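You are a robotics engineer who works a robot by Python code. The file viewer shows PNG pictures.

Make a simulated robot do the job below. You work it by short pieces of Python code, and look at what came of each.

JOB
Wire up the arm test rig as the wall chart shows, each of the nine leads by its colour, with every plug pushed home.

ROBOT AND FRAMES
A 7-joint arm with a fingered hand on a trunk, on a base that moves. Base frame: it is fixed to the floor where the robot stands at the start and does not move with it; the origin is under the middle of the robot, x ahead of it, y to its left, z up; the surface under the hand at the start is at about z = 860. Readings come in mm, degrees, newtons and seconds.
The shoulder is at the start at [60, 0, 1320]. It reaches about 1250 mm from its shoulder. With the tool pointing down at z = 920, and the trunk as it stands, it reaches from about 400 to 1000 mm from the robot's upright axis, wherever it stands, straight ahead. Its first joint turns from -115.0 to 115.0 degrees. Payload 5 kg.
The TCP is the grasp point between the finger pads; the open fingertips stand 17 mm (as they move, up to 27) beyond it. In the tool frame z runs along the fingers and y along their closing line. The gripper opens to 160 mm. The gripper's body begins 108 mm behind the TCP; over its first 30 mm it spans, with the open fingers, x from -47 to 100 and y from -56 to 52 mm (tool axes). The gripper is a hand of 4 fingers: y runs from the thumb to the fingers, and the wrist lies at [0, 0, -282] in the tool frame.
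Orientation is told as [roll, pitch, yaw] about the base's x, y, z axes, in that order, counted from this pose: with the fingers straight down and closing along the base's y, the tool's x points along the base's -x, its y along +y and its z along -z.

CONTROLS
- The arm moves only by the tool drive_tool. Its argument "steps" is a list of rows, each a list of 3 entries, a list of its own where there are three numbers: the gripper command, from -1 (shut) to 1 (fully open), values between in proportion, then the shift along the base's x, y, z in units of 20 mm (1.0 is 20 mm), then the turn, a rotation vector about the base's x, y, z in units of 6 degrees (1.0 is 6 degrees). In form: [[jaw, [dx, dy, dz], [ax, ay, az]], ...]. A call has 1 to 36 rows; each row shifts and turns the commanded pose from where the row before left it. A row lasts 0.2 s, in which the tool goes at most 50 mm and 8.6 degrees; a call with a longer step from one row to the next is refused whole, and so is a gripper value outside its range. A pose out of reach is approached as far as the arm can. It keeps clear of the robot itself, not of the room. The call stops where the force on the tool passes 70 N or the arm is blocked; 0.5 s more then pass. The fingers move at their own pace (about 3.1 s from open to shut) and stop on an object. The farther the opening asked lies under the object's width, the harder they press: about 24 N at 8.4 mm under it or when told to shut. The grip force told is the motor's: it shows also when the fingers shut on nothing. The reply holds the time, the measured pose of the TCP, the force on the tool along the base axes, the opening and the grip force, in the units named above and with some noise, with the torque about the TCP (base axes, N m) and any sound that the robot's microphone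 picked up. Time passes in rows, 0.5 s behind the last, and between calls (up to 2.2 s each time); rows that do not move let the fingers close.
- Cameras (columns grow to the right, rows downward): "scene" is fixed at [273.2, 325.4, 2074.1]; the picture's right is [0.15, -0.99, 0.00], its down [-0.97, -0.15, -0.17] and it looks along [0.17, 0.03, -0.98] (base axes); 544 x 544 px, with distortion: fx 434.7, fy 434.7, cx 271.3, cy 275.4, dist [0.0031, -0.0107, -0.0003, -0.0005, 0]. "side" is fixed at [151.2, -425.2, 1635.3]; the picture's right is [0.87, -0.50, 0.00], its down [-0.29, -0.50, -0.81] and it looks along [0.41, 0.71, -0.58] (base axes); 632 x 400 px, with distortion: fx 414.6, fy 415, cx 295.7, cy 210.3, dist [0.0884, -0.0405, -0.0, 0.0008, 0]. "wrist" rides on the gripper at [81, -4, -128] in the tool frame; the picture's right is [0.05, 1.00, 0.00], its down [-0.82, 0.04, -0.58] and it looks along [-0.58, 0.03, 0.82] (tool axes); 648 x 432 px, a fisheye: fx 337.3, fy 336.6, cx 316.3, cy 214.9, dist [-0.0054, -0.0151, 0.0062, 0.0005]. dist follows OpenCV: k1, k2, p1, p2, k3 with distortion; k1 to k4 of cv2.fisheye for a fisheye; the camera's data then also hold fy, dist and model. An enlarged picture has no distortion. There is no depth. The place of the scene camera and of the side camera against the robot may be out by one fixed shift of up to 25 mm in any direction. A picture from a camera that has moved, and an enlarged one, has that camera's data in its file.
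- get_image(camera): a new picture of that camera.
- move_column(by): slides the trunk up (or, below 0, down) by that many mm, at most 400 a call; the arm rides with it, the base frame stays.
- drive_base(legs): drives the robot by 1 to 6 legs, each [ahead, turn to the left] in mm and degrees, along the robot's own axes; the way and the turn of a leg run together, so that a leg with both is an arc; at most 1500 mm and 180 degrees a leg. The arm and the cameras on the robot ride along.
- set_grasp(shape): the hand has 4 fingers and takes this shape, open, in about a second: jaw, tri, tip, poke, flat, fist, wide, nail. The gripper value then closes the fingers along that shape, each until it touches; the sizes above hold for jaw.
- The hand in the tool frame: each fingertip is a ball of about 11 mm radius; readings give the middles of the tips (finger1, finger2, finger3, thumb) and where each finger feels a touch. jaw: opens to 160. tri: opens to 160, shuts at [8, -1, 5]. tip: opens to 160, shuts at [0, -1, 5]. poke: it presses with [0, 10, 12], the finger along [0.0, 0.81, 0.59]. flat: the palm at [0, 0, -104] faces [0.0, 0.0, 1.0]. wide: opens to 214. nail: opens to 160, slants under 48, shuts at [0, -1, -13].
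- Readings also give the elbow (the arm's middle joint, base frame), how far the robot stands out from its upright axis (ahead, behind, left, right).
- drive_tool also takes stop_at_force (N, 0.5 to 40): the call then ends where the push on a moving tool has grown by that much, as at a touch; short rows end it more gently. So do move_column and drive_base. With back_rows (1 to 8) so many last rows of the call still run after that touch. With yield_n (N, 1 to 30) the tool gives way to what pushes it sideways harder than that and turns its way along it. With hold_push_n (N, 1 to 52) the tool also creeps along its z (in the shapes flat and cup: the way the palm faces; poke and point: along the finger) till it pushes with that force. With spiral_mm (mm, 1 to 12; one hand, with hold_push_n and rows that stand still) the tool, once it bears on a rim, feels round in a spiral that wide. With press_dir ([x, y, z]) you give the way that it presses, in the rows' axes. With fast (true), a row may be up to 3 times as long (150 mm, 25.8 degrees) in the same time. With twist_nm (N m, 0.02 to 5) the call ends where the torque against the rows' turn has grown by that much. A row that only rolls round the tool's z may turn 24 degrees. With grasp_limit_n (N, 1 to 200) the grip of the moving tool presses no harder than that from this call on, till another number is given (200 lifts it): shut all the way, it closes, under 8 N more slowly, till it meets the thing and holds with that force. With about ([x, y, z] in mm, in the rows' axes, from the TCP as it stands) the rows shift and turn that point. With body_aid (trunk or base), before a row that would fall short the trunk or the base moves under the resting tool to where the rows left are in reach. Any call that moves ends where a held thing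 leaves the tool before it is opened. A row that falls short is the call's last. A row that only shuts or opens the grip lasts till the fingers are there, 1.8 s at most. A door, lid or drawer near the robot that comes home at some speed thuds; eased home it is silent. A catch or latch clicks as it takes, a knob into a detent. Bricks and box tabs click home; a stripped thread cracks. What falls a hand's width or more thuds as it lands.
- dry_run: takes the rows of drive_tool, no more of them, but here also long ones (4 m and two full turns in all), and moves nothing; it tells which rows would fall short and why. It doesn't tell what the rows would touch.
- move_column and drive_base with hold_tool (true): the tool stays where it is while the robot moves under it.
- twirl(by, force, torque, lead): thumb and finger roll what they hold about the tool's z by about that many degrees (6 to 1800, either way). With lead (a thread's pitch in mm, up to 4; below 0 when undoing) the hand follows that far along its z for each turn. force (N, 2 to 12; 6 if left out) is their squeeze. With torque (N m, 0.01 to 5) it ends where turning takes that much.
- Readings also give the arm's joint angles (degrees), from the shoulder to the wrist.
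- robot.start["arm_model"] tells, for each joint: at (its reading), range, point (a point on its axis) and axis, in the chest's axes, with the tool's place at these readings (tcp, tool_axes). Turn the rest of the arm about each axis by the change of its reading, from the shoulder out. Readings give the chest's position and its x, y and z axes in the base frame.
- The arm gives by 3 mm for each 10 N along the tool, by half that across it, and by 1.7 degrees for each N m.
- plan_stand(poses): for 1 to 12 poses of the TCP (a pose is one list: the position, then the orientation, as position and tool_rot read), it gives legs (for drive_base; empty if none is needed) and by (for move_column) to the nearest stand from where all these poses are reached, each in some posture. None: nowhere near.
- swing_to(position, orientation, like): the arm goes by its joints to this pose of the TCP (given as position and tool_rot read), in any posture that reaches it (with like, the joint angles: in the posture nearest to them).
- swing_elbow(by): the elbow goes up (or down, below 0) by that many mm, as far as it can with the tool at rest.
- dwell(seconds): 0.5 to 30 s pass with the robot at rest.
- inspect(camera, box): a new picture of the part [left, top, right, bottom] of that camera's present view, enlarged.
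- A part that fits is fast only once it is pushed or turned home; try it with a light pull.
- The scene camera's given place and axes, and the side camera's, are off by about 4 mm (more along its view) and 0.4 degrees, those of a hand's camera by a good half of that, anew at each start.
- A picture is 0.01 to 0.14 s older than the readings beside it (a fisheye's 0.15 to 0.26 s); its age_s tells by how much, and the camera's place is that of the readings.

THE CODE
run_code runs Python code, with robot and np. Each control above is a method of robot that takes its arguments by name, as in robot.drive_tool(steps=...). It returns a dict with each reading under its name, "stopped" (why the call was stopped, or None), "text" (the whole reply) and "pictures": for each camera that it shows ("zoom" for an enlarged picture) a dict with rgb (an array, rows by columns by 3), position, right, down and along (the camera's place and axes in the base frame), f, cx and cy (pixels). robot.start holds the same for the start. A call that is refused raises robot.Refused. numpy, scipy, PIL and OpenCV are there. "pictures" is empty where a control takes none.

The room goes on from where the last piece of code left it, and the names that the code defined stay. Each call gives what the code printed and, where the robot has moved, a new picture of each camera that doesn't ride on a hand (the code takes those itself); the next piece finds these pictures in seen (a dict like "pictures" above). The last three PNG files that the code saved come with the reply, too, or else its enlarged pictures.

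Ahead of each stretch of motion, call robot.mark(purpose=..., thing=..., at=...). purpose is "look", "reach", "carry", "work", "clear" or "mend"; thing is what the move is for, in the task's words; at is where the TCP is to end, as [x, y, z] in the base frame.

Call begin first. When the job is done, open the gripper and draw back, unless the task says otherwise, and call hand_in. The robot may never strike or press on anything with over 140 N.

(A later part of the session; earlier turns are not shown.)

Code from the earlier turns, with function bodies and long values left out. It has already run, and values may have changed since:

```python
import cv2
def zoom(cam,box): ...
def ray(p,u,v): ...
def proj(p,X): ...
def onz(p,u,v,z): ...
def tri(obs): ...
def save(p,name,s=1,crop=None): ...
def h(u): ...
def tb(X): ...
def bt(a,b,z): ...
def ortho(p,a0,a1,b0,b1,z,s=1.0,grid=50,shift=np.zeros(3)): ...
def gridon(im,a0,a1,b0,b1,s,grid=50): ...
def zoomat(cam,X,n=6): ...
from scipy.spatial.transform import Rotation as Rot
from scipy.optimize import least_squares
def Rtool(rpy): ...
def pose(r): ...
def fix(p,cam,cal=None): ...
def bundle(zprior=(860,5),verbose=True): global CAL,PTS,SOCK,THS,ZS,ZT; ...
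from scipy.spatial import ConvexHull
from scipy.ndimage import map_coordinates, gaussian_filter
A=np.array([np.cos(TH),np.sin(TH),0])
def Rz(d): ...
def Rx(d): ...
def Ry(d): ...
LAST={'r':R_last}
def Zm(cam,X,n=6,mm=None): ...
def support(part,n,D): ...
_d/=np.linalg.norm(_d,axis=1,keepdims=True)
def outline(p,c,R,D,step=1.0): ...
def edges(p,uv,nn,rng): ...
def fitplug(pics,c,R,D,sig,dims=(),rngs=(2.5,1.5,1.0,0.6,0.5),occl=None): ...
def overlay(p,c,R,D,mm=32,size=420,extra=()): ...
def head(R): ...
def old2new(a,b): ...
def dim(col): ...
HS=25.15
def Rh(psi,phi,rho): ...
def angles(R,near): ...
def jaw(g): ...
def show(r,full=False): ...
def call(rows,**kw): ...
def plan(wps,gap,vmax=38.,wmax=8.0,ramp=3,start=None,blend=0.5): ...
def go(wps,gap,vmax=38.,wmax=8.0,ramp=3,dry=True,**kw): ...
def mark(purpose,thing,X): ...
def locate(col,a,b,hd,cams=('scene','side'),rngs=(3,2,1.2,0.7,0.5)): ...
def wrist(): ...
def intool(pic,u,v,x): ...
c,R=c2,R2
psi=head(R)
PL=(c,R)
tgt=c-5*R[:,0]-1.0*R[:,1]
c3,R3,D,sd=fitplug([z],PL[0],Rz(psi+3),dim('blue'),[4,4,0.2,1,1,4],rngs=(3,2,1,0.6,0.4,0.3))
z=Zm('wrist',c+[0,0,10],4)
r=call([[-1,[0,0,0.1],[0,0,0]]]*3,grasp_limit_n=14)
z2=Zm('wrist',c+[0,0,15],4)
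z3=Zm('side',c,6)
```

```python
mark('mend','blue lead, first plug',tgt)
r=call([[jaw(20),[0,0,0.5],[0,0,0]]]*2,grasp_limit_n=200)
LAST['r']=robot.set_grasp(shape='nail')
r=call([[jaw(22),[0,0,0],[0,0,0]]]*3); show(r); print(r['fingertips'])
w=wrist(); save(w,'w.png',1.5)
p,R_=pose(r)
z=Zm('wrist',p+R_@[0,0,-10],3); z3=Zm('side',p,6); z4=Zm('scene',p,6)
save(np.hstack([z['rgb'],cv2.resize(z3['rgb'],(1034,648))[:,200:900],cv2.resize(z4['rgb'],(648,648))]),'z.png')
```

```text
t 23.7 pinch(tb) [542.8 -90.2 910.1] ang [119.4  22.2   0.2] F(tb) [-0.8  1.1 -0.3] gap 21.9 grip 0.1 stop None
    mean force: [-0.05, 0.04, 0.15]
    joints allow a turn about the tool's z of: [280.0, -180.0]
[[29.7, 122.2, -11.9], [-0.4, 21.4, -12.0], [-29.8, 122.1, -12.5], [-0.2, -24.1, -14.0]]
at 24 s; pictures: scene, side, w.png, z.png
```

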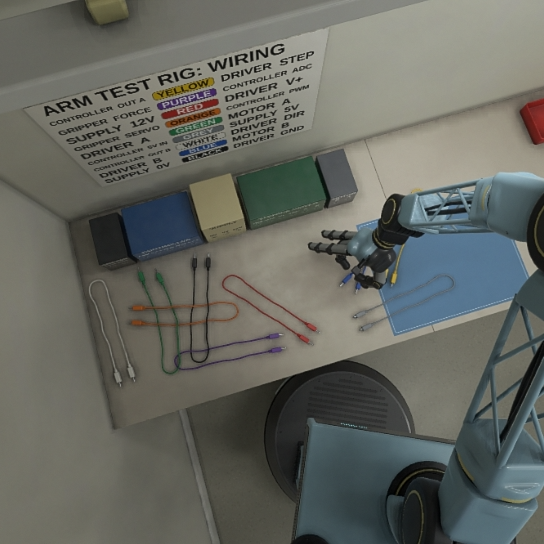

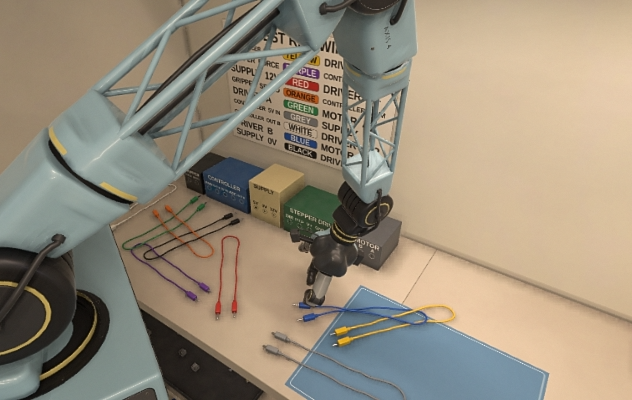

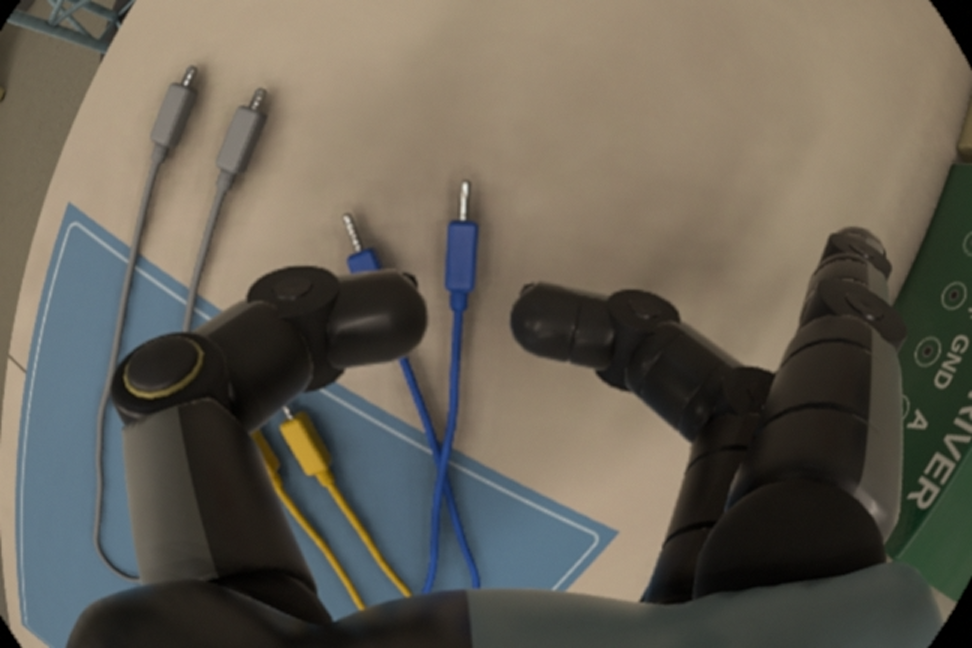

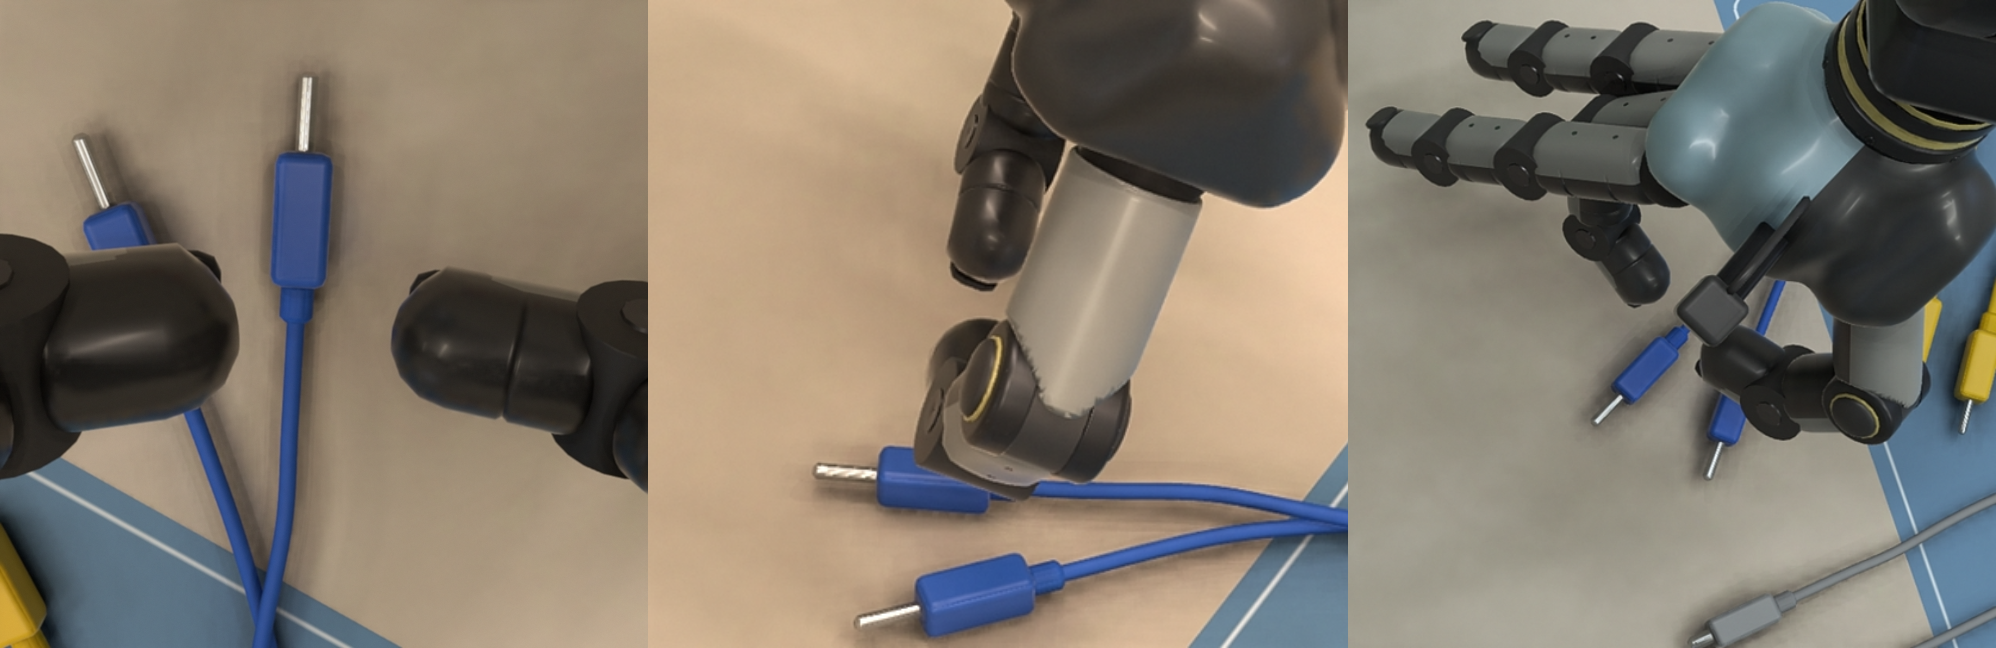

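```python
p,R=pose(LAST['r'])
for n,(u,v),x in [('thumb j3',(292,288),15),('thumb j2',(160,366),17.4),('f j3',(643,310),12)]:
    print(n,intool(w,(u+.5)/1.5-.5,(v+.5)/1.5-.5,x))
sc4=544/648; sc3=632/1034
def S4(u,v): return (z4,(u-1348+.5)*sc4-.5,(v+.5)*sc4-.5)
def S3(u,v): return (z3,(u-648+200+.5)*sc3-.5,(v+.5)*sc3-.5)
for n,ob in {'t j2':[S4(1854,416),S3(983,379)],'t j3':[S4(1768,412),S3(934,408),(w,292/1.5,288/1.5)],'f j3':[S4(1585,239),S3(971,130),(z,637,316)],'f nail+':[S3(952,268),(z,412,288)],'t nail+':[S4(1697,370),(z,220,268)]}.items():
    X,e=tri(ob); print(n,R.T@(X-p),np.round(e,1))
zt=Zm('wrist',p+R@[0,-18,-6],6); zf=Zm('wrist',p+R@[0,16,-6],6)
save(np.hstack([zt['rgb'],zf['rgb']]),'z.png')
save(z3,'z3.png',4,crop=(260,60,420,200))
```

```text
thumb j3 [ 15.  -47.2 -23.3]
thumb j2 [ 17.4 -66.9 -59. ]
f j3 [ 12.   43.7 -21.8]
t j2 [ 15.1 -67.  -54.2] [0.1 0.1]
t j3 [ 14.  -46.9 -20.6] [1.4 0.4 1.3]
f j3 [ 10.8  45.6 -18.2] [1.4 1.  2.1]
f nail+ [ 7.  12.7 -6.3] [1.2 1.2]
t nail+ [ -6.3 -17.9  17.6] [0.7 0.7]
at 24 s; pictures: z.png, z3.png
```

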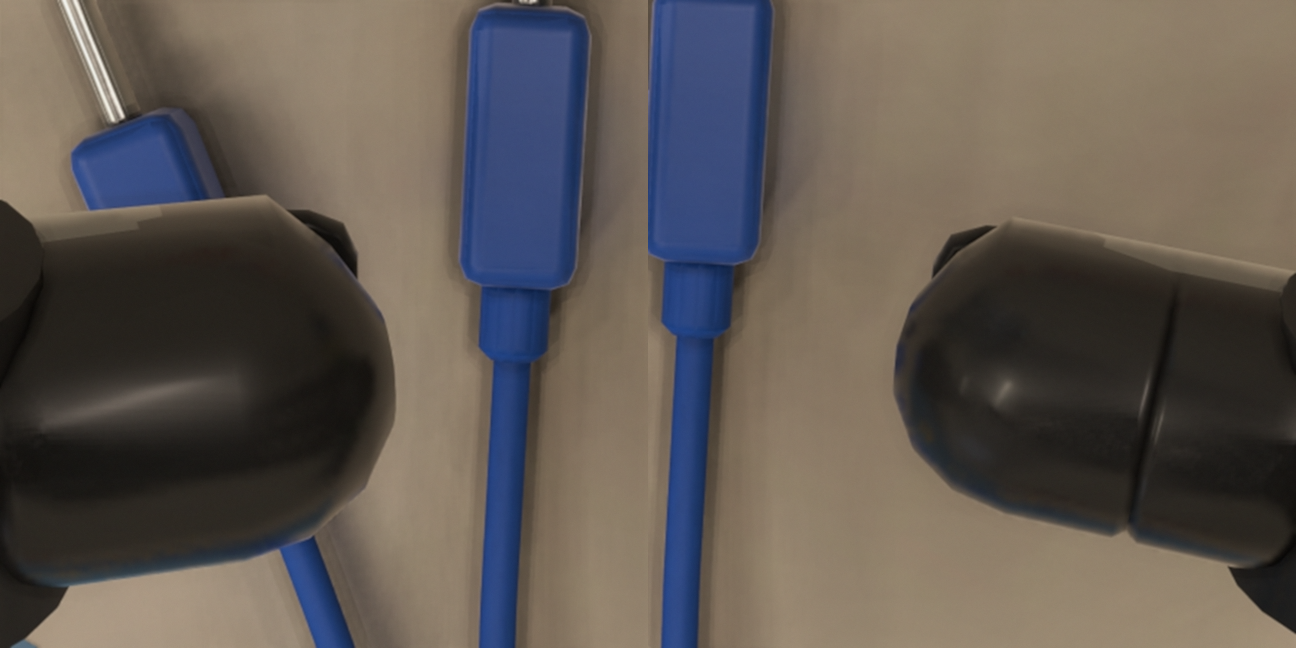

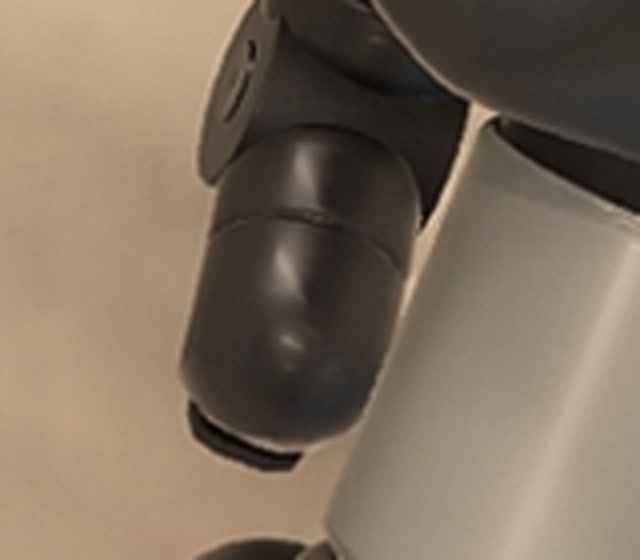

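```python
def outline(p,c,R,D,step=1.0,parts=('body','pin','rel')):
    out={}; hulls={}
    for part in ('body','pin','rel'):
        P=support(part,_d,D); uv=proj(p,c+P@R.T); H=ConvexHull(uv); hulls[part]=H
        idx=H.vertices; n0=[];n1=[];tt=[];nn=[]
        sc=p['f']/np.linalg.norm(c-p['position']); acc=0
        for i,j in zip(idx,np.roll(idx,-1)):
            L=np.linalg.norm(uv[j]-uv[i]); e=(uv[j]-uv[i])/max(L,1e-9); s_=step*sc*(0.6 if part!='body' else 1)
            while acc<L:
                n0.append(i);n1.append(j);tt.append(acc/L);nn.append([e[1],-e[0]]); acc+=s_
            acc-=L
        out[part]=[np.array(n0),np.array(n1),np.array(tt),np.array(nn)]
    def pts(part,D_):
        n0,n1,tt,nn=out[part]; return support(part,_d[n0],D_)*(1-tt[:,None])+support(part,_d[n1],D_)*tt[:,None]
    for part in out:
        uv=proj(p,c+pts(part,D)@R.T); keep=np.ones(len(uv),bool)
        for o in hulls:
            if o!=part: keep&=(uv@hulls[o].equations[:,:2].T+hulls[o].equations[:,2]).max(1)>0.4*sc
        if part=='rel':
            P=pts(part,D); keep&=(P[:,0]>-D['hl']-D['rl']+1)|(np.abs(P[:,1])>2.3)
        out[part]=[x[keep] for x in out[part]]
    ks=[k for k in parts if len(out[k][0])]
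    f=lambda D_: np.vstack([pts(k,D_) for k in ks])
    f.part=np.concatenate([[k]*len(out[k][0]) for k in ks])
    return f,np.vstack([out[k][3] for k in ks])
def edges(p,uv,nn,rng,lum=1.0):
    if 'fl' not in p:
        im=np.log(np.minimum(p['rgb'].astype(float),235)+12); p['fl']=gaussian_filter(im,(0.8,0.8,0))
    s_=np.arange(-rng,rng+0.01,0.25); tg=np.stack([-nn[:,1],nn[:,0]],-1); prof=0
    for o in (-3,-1.5,0,1.5,3):
        q=uv[:,None]+s_[None,:,None]*nn[:,None]+o*tg[:,None]*(1 if p['f']/np.linalg.norm(SOCK['D_B']-p['position'])>3 else 0.5)
        prof=prof+np.stack([map_coordinates(p['fl'][...,ch],[q[...,1],q[...,0]],order=1,mode='nearest') for ch in range(3)],-1)/5
    g=np.gradient(prof,axis=1)*4; gm=g.mean(-1,keepdims=True)
    g=np.sqrt((lum*gm[...,0])**2+4*((g-gm)**2).sum(-1))
    i=(g*np.exp(-0.5*(s_/(rng*0.9))**2)).argmax(1); gs=g[np.arange(len(i)),i]
    H,W=p['rgb'].shape[:2]
    ok=(i>0)&(i<len(s_)-1)&(uv[:,0]>2)&(uv[:,1]>2)&(uv[:,0]<W-3)&(uv[:,1]<H-3)
    return s_[i],np.where(ok,np.minimum(gs/0.04,1),0)
def fitplug(pics,c,R,D,sig,dims=(),rngs=(2.5,1.5,1.0,0.6,0.5),occl=None,lum=0.5,pin=True):
    c0=np.array(c,float); R0_=R.copy(); x=np.zeros(6+len(dims)); sig=np.array(list(sig)+[1.0]*len(dims),float)
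    def un(x):
        D_=dict(D)
        for k,v in zip(dims,x[6:]): D_[k]=D[k]+v
        return c0+R0_@x[:3],R0_@Rot.from_rotvec(np.radians(x[3:6])).as_matrix(),D_
    for rg in rngs:
        c,R,D_=un(x); data=[]
        for p in pics:
            sc=p['f']/np.linalg.norm(c-p['position'])
            f,nn=outline(p,c,R,D_,parts=('body','rel','pin') if (pin and rg<=0.55 and sc>4) else ('body','rel')); uv=proj(p,c+f(D_)@R.T)
            d,w=edges(p,uv,nn,max(rg*sc,1.5),lum)
            if occl is not None: w=w*occl(p,c+f(D_)@R.T)
            data.append((p,f,nn,uv+d[:,None]*nn,w,max(0.6,0.12*sc)))
        def res(x):
            c,R,D_=un(x)
            return np.concatenate([(((proj(p,c+f(D_)@R.T)-t)*nn).sum(1)*w/sg) for p,f,nn,t,w,sg in data])
        for it in range(3):
            r0=res(x); wts=1/np.sqrt(1+(r0/((1+3*rg)/(1+it)))**2)
            s=least_squares(lambda x:np.concatenate([res(x)*wts*0.5,x/sig]),x,max_nfev=5); x=s.x
    sd=np.sqrt(np.diag(np.linalg.inv(s.jac.T@s.jac)))
    return (*un(x),sd)
zz=Zm('wrist',c,5)
c3,R3,D,sd=fitplug([zz],bt(541,-87,865.4),Rz(119+HS),dim('blue'),[4,4,0.2,1,1,4],rngs=(3,2,1,0.6,0.4,0.3),dims=('hl','hw','er','rl','rr','pr','pl')); print(tb(c3),head(R3)-HS,{k:round(float(v),2) for k,v in D.items()})
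save(overlay(zz,c3,R3,D,size=648),'z.png')
c,R=c3,R3; psi=head(R)
tgt=c-5*R[:,0]-1.0*R[:,1]; tgt[2]=ZT+13.5
LAST['r']=robot.set_grasp(shape='tip')
r=go([(tgt+[0,0,22],(psi,14,-1.5))],20,vmax=3,wmax=1.5,ramp=2)
r=go([(tgt+[0,0,5],(psi,14,-1.5))],20,vmax=10,wmax=5,ramp=2); print(r['fingertips'])
r=call([[jaw(20),[0,0,-0.075],[0,0,0]]]*7,stop_at_force=7); show(r); print(r['fingertips'])
z=Zm('wrist',c,4); z3=Zm('side',c,6)
save(np.hstack([z['rgb'],cv2.resize(z3['rgb'],(1034,648))]),'z2.png')
```

```text
[537.7 -87.4 865.4] 118.70341868165295 {'hl': 13.53, 'hw': 5.77, 'hh': 5.8, 'er': 2.08, 'pl': 15.64, 'pr': 2.02, 'rl': 8.01, 'rr': 3.54}
t 26.5 pinch(tb) [540.1 -90.1 894.3] ang [118.9  14.   -1.6] F(tb) [-0.1 -0.4  0.8] gap 64.6 grip 0.0 stop None
    joints allow a turn about the tool's z of: [270.0, -190.0]
   rows 7 err [-1.   1.3 -0.8] [ 0.2  0.  -0.1] q [-3.9, 49.6, 9.6, 119.3, 4.8, 22.4, -47.7]
t 28.0 pinch(tb) [539.2 -91.6 877.8] ang [118.4  14.1  -1.6] F(tb) [ 0.9 -0.3 -0.1] gap 22.6 grip 0.1 stop None
    joints allow a turn about the tool's z of: [270.0, -190.0]
   rows 3 err [-1.8 -0.3 -0.3] [-0.3  0.1 -0.1] q [-3.8, 51.4, 9.5, 118.6, 4.8, 21.2, -47.6]
[[29.9, 123.9, -14.5], [0.7, 19.2, 5.6], [-29.9, 125.2, -14.4], [-0.3, -22.1, 3.6]]
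t 29.6 pinch(tb) [541.3 -90.8 874.8] ang [118.5  14.   -1.6] F(tb) [ 0.8 -0.5  2.8] gap 20.6 grip 0.0 stop stopped in row 6: the force on the tool changed by as much as was asked; the commanded pose now lies on the row's line, as far along as the tool got
    touch: [-, [-5.7, 17.6, 18.6], -, -]
    joints allow a turn about the tool's z of: [270.0, -190.0]
    stopped in row 6: the force on the tool changed by as much as was asked; the commanded pose now lies on the row's line, as far along as the tool got
[[30.1, 124.6, -15.1], [-0.2, 20.1, 6.7], [-29.9, 125.2, -14.4], [-0.3, -22.1, 3.6]]
at 30 s; pictures: scene, side, z.png, z2.png
```

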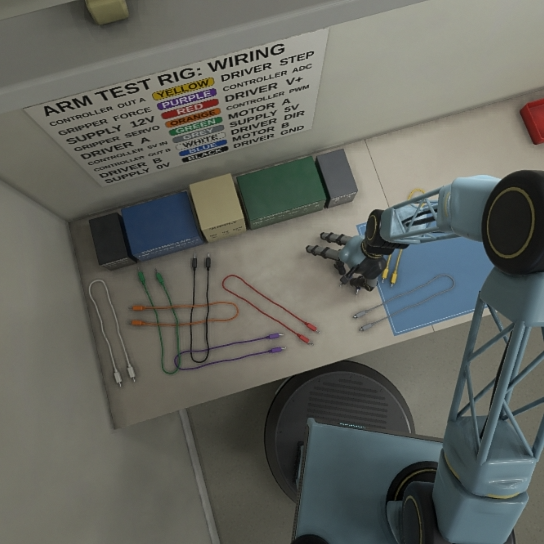

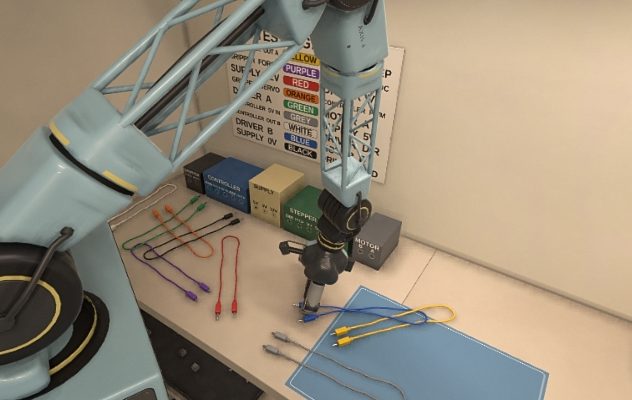

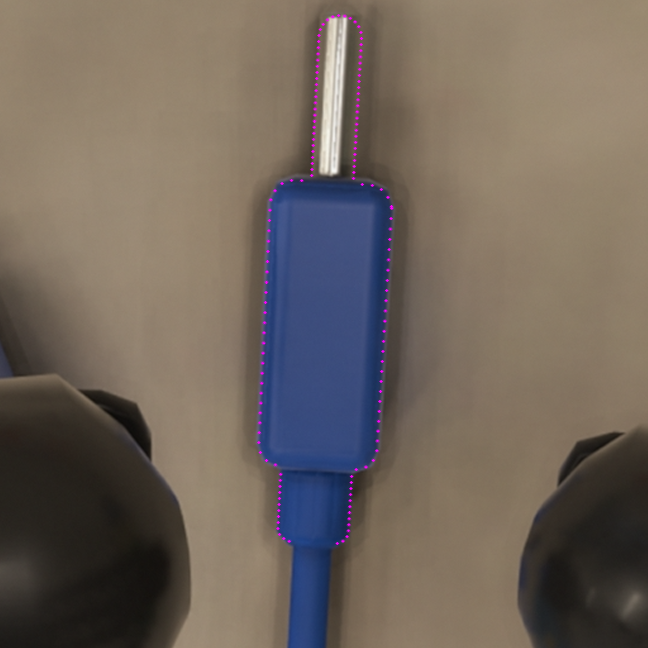

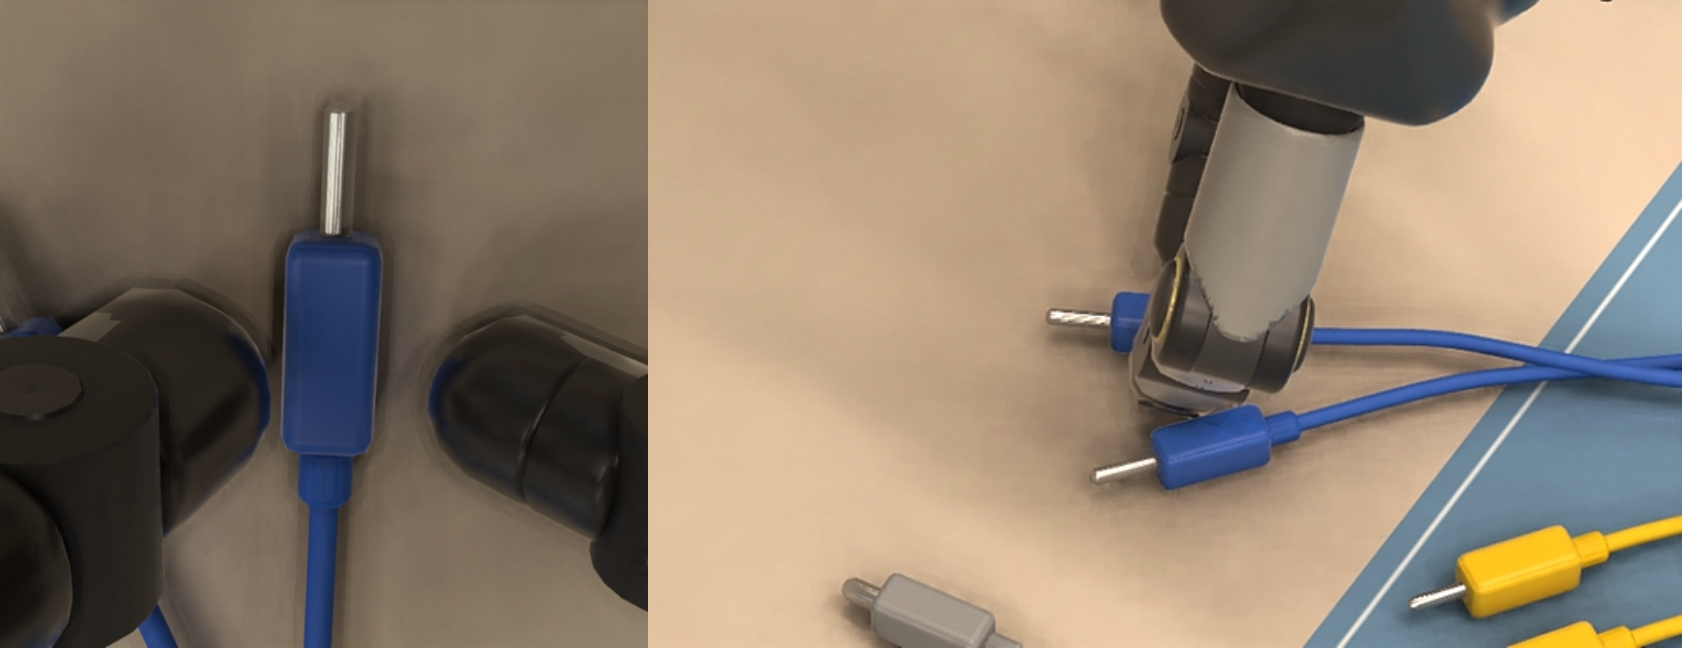

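```python
ax=(-Rz(psi)[:,0]*1.5/6).tolist()
r=call([[jaw(20),[0,0,0],ax]]*2+[[jaw(20),[0,0,0],[0,0,0]]],hold_push_n=6,press_dir=[0,0,-1]); show(r); print(r['fingertips'])
r=call([[jaw(7),[0,0,0],[0,0,0]]]*3,hold_push_n=6,press_dir=[0,0,-1]); show(r); print(r['fingertips'])
z=Zm('wrist',c,4); z3=Zm('side',c,6)
save(np.hstack([z['rgb'],cv2.resize(z3['rgb'],(1034,648))]),'z2.png')
```

```text
t 30.7 pinch(tb) [541.  -91.4 875.3] ang [118.3  13.9   1.3] F(tb) [-1.7 -1.4  8.2] gap 20.8 grip 0.0 stop None
    touch: [-, -, -, [-8.3, -25.4, 17.7]]
    joints allow a turn about the tool's z of: [280.0, -190.0]
[[30.1, 124.6, -15.1], [0.5, 21.0, 7.6], [-30.3, 123.6, -14.8], [0.4, -21.5, 3.3]]
t 32.6 pinch(tb) [541.4 -91.  874.9] ang [118.5  13.9   1.5] F(tb) [-1.2 -1.1  5.9] gap 11.2 grip 4.8 stop None
    mean force: [-0.42, -0.79, 6.31]
    touch: [-, [-1.0, 5.1, 8.2], -, [-2.9, -12.2, 10.6]]
    joints allow a turn about the tool's z of: [280.0, -190.0]
[[30.3, 110.6, -3.2], [-0.1, 12.7, 5.2], [-29.8, 111.6, -4.0], [0.1, -16.8, 2.3]]
at 33 s; pictures: scene, side, z2.png
```

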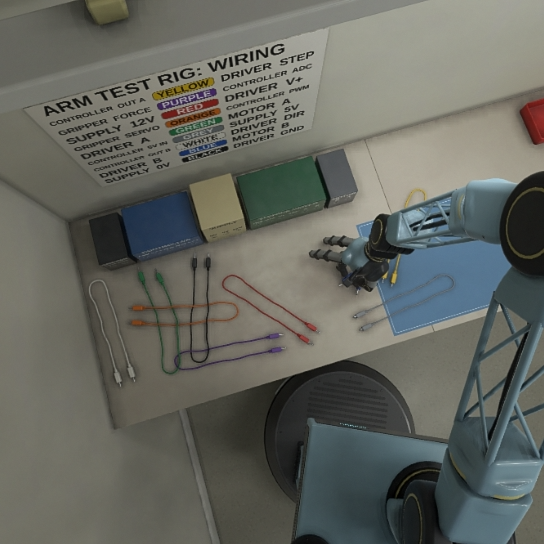

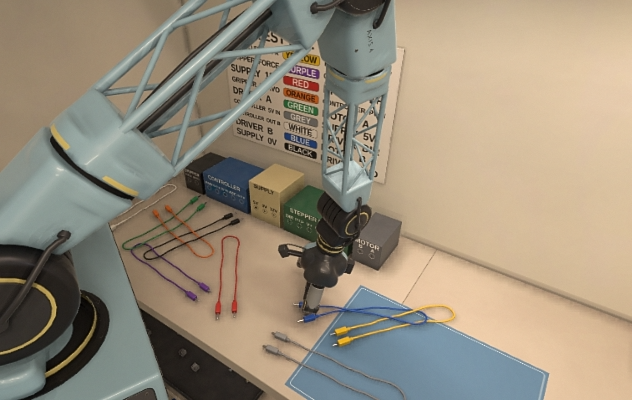

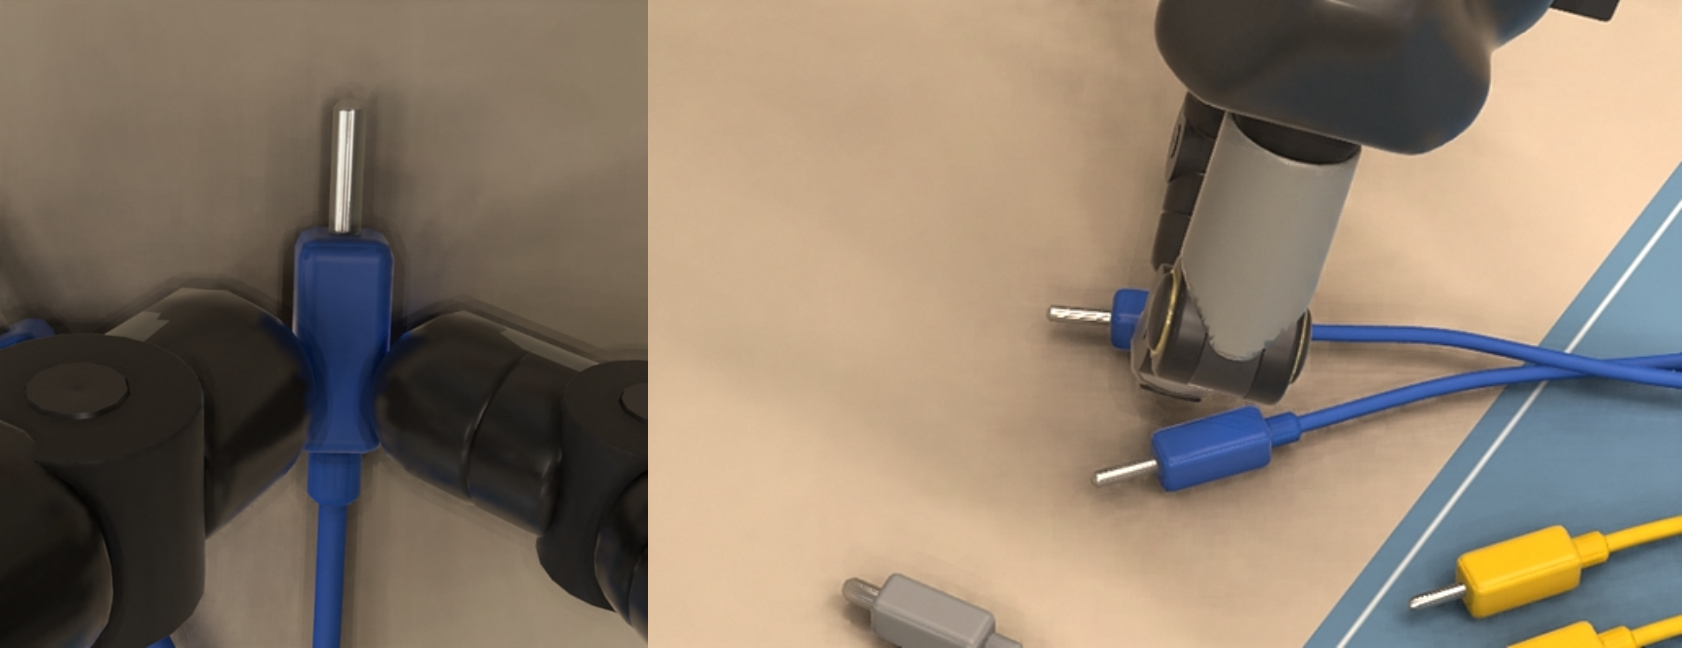

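```python
mark('mend','blue lead, first plug',bt(515,-113,880))
r=call([[jaw(18),[0,0,0],[0,0,0]]]+[[jaw(22),[0,0,0.4],[0,0,0]]]*3)
LAST['r']=robot.set_grasp(shape='nail'); PINCH=np.array([0,-1.3,-13.])
c,R,ims=locate('blue',515,-113.5,138,rngs=(3,2,1.2,0.7,0.5))
psi=head(R)
tgt=c-9*R[:,0]; tgt[2]=ZT+18
r=go([(tgt+[0,0,18],(psi,28,9))],18,vmax=4,wmax=2.2,ramp=3); print(r['fingertips'])
z=Zm('wrist',c,4); z3=Zm('side',c,6)
c3,R3,D,sd=fitplug([z],c,R,dim('blue'),[4,4,0.2,1,1,4],rngs=(3,2,1,0.6,0.4,0.3)); print(tb(c3),head(R3)-HS)
save(np.hstack([overlay(z,c3,R3,D,mm=40,size=648),cv2.resize(z3['rgb'],(1034,648))]),'z2.png')
```

```text
blue [ 512.2 -116.   865.4] 144.0 sd [0.13, 0.08, 0.16, 0.83, 0.6, 0.35]
t 39.3 pinch(tb) [ 518.7 -120.2  895.6] ang [144.1  27.8   9.2] F(tb) [ 0.  -0.4  0.2] gap 18.1 grip 0.1 stop None
    joints allow a turn about the tool's z of: [300.0, -150.0]
   rows 17 err [-0.9  1.   0. ] [ 0.1 -0.2  0.2] q [12.6, 57.9, 21.3, 111.9, -5.7, 38.0, -73.0]
[[29.8, 121.1, -11.8], [0.2, 19.1, -12.1], [-30.7, 124.1, -14.0], [0.3, -21.5, -13.8]]
[ 511.1 -116.4  865.4] 143.46934316089403
at 39 s; pictures: scene, side, z2.png
```

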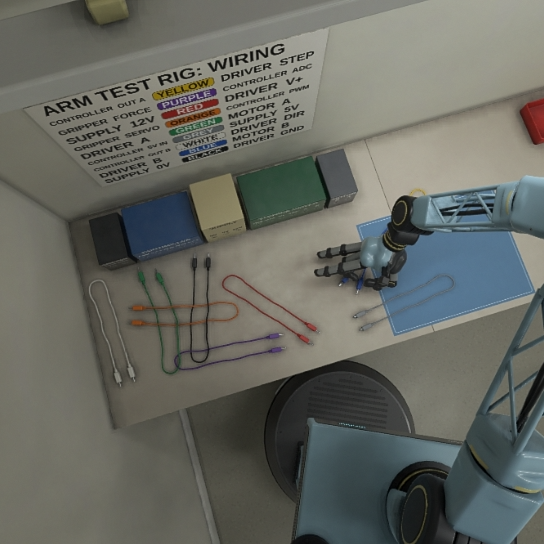

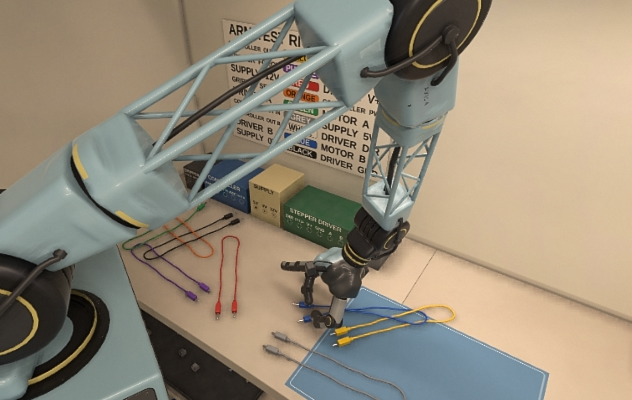

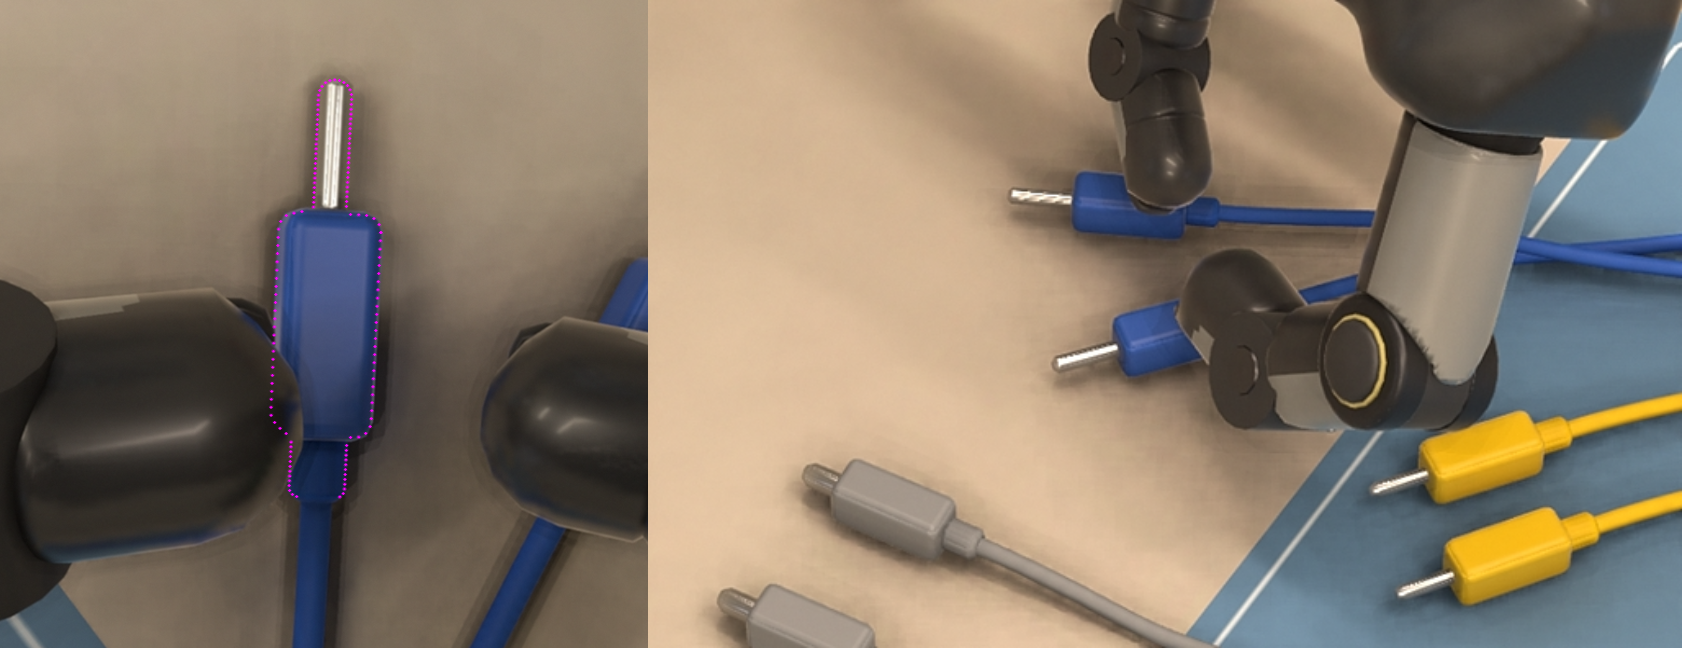

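```python
c,R=c3,R3; psi=head(R)
tgt=c-8.5*R[:,0]+1.2*R[:,1]; tgt[2]=ZT+18
mark('reach','blue lead, first plug',tgt)
r=go([(tgt+[0,0,4],(psi,28,9))],18,vmax=8,ramp=2)
r=call([[jaw(18),[0,0,-0.1],[0,0,0]]]*6,stop_at_force=4); show(r); print(r['fingertips'])
z0=Zm('wrist',c,4)
r=call([[-1,[0,0,0],[0,0,0]]]*3,hold_push_n=3,press_dir=[0,0,-1],grasp_limit_n=5); show(r); print(r['fingertips'])
z=Zm('wrist',c,4); z3=Zm('side',c,6)
save(np.hstack([z0['rgb'],z['rgb'],cv2.resize(z3['rgb'],(1034,648))[:,250:900]]),'z2.png')
```

```text
t 40.5 pinch(tb) [ 517.  -122.3  881.1] ang [143.5  28.4   8.9] F(tb) [ 0.  -0.1  0.6] gap 18.1 grip 0.1 stop None
    joints allow a turn about the tool's z of: [300.0, -150.0]
   rows 4 err [-0.2  0.1 -0.5] [ 0.   0.4 -0.1] q [12.6, 59.5, 20.8, 111.2, -5.8, 37.6, -72.9]
t 42.1 pinch(tb) [ 517.6 -121.7  875.5] ang [143.5  28.2   8.9] F(tb) [0.1 0.4 0.4] gap 18.1 grip 0.2 stop stopped in row 5: the force on the tool changed by as much as was asked; the commanded pose now lies on the row's line, as far along as the tool got
    joints allow a turn about the tool's z of: [300.0, -150.0]
    stopped in row 5: the force on the tool changed by as much as was asked; the commanded pose now lies on the row's line, as far along as the tool got
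[[30.1, 125.2, -15.2], [0.4, 19.7, -12.5], [-29.8, 125.2, -15.1], [0.3, -21.5, -13.8]]
t 44.4 pinch(tb) [ 517.6 -121.3  875.6] ang [143.5  28.2   9.2] F(tb) [0.5 0.4 0.8] gap 6.3 grip 4.6 stop None
    mean force: [0.25, 0.42, 3.61]
    touch: [-, [-1.6, 4.7, -7.8], [-35.7, 105.9, 6.7], [-3.7, -7.2, -6.7]]
    joints allow a turn about the tool's z of: [300.0, -150.0]
[[30.0, 110.4, -4.0], [0.3, 13.4, -12.4], [-29.3, 107.8, -1.5], [0.0, -17.8, -13.9]]
at 44 s; pictures: scene, side, z2.png
```

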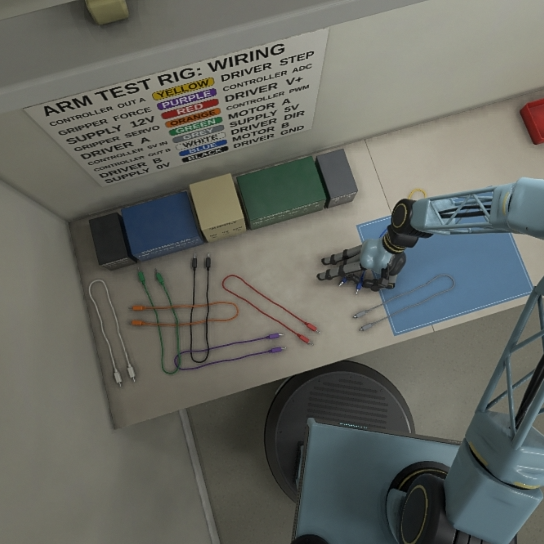

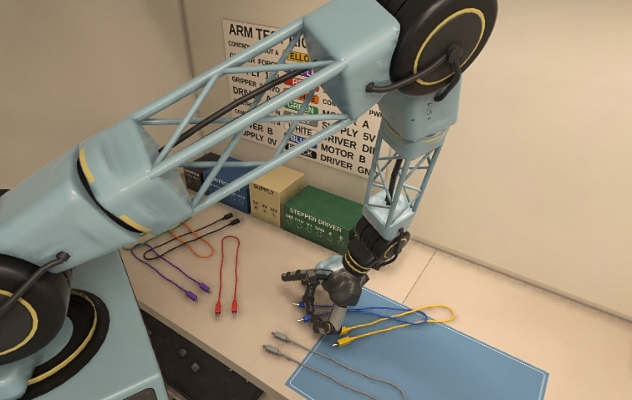

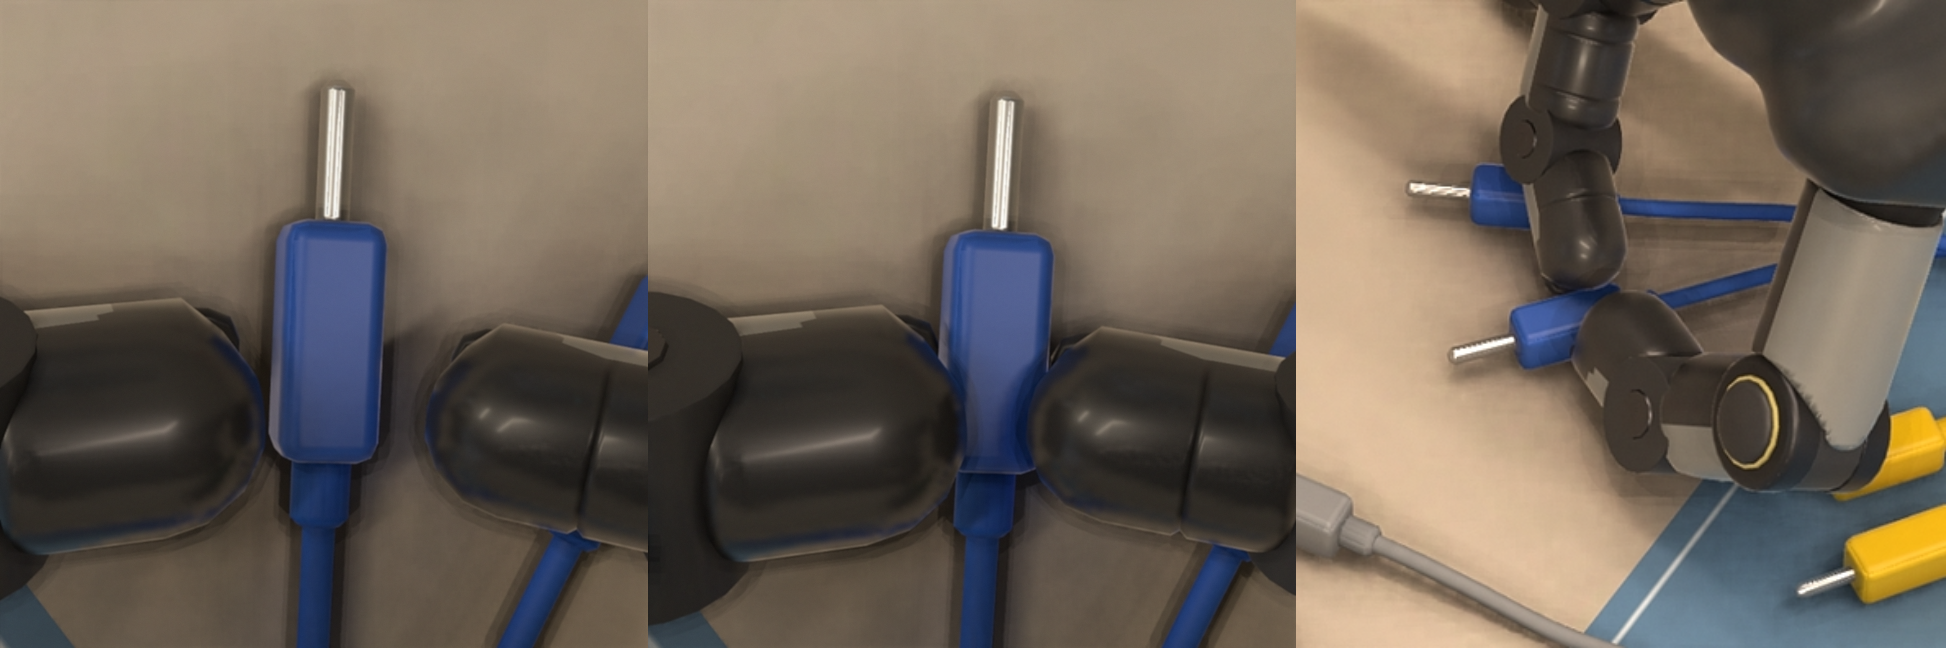

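```python
mark('carry','blue lead, first plug',SOCK['D_B']-35*A)
r=call([[-1,[0,0,0.075],[0,0,0]]]*4,grasp_limit_n=12); show(r); print(r['fingertips'])
z0=Zm('wrist',c+[0,0,5],4)
if not r['stopped']:
    r=call([[-1,[0,0,0.15],[0,0,0]]]*4,grasp_limit_n=24); show(r); print(r['fingertips'])
z=Zm('wrist',c+[0,0,15],4); z3=Zm('side',c,6)
save(np.hstack([z0['rgb'],z['rgb'],cv2.resize(z3['rgb'],(1034,648))[:,250:900]]),'z2.png')
```

```text
t 45.6 pinch(tb) [ 516.9 -121.8  881.6] ang [143.6  28.2   8.9] F(tb) [ 0.1 -0.2  0.2] gap 4.7 grip 5.1 stop None
    touch: [-, [-1.2, 4.2, -2.9], -, [-0.5, -8.0, -2.6]]
    joints allow a turn about the tool's z of: [300.0, -150.0]
[[29.9, 98.9, 2.6], [0.2, 12.7, -11.8], [-29.7, 103.7, 0.4], [0.0, -16.1, -14.7]]
t 46.8 pinch(tb) [ 515.2 -122.3  892.6] ang [143.6  28.2   9. ] F(tb) [ 0.2 -0.7  0.1] gap 3.9 grip 11.1 stop None
    touch: [-, [-1.1, 3.8, -3.8], -, [-0.8, -7.4, -2.2]]
    joints allow a turn about the tool's z of: [300.0, -150.0]
[[29.6, 93.8, 4.2], [0.2, 12.7, -11.8], [-30.4, 102.1, 2.3], [0.0, -16.1, -14.7]]
at 47 s; pictures: scene, side, z2.png
```

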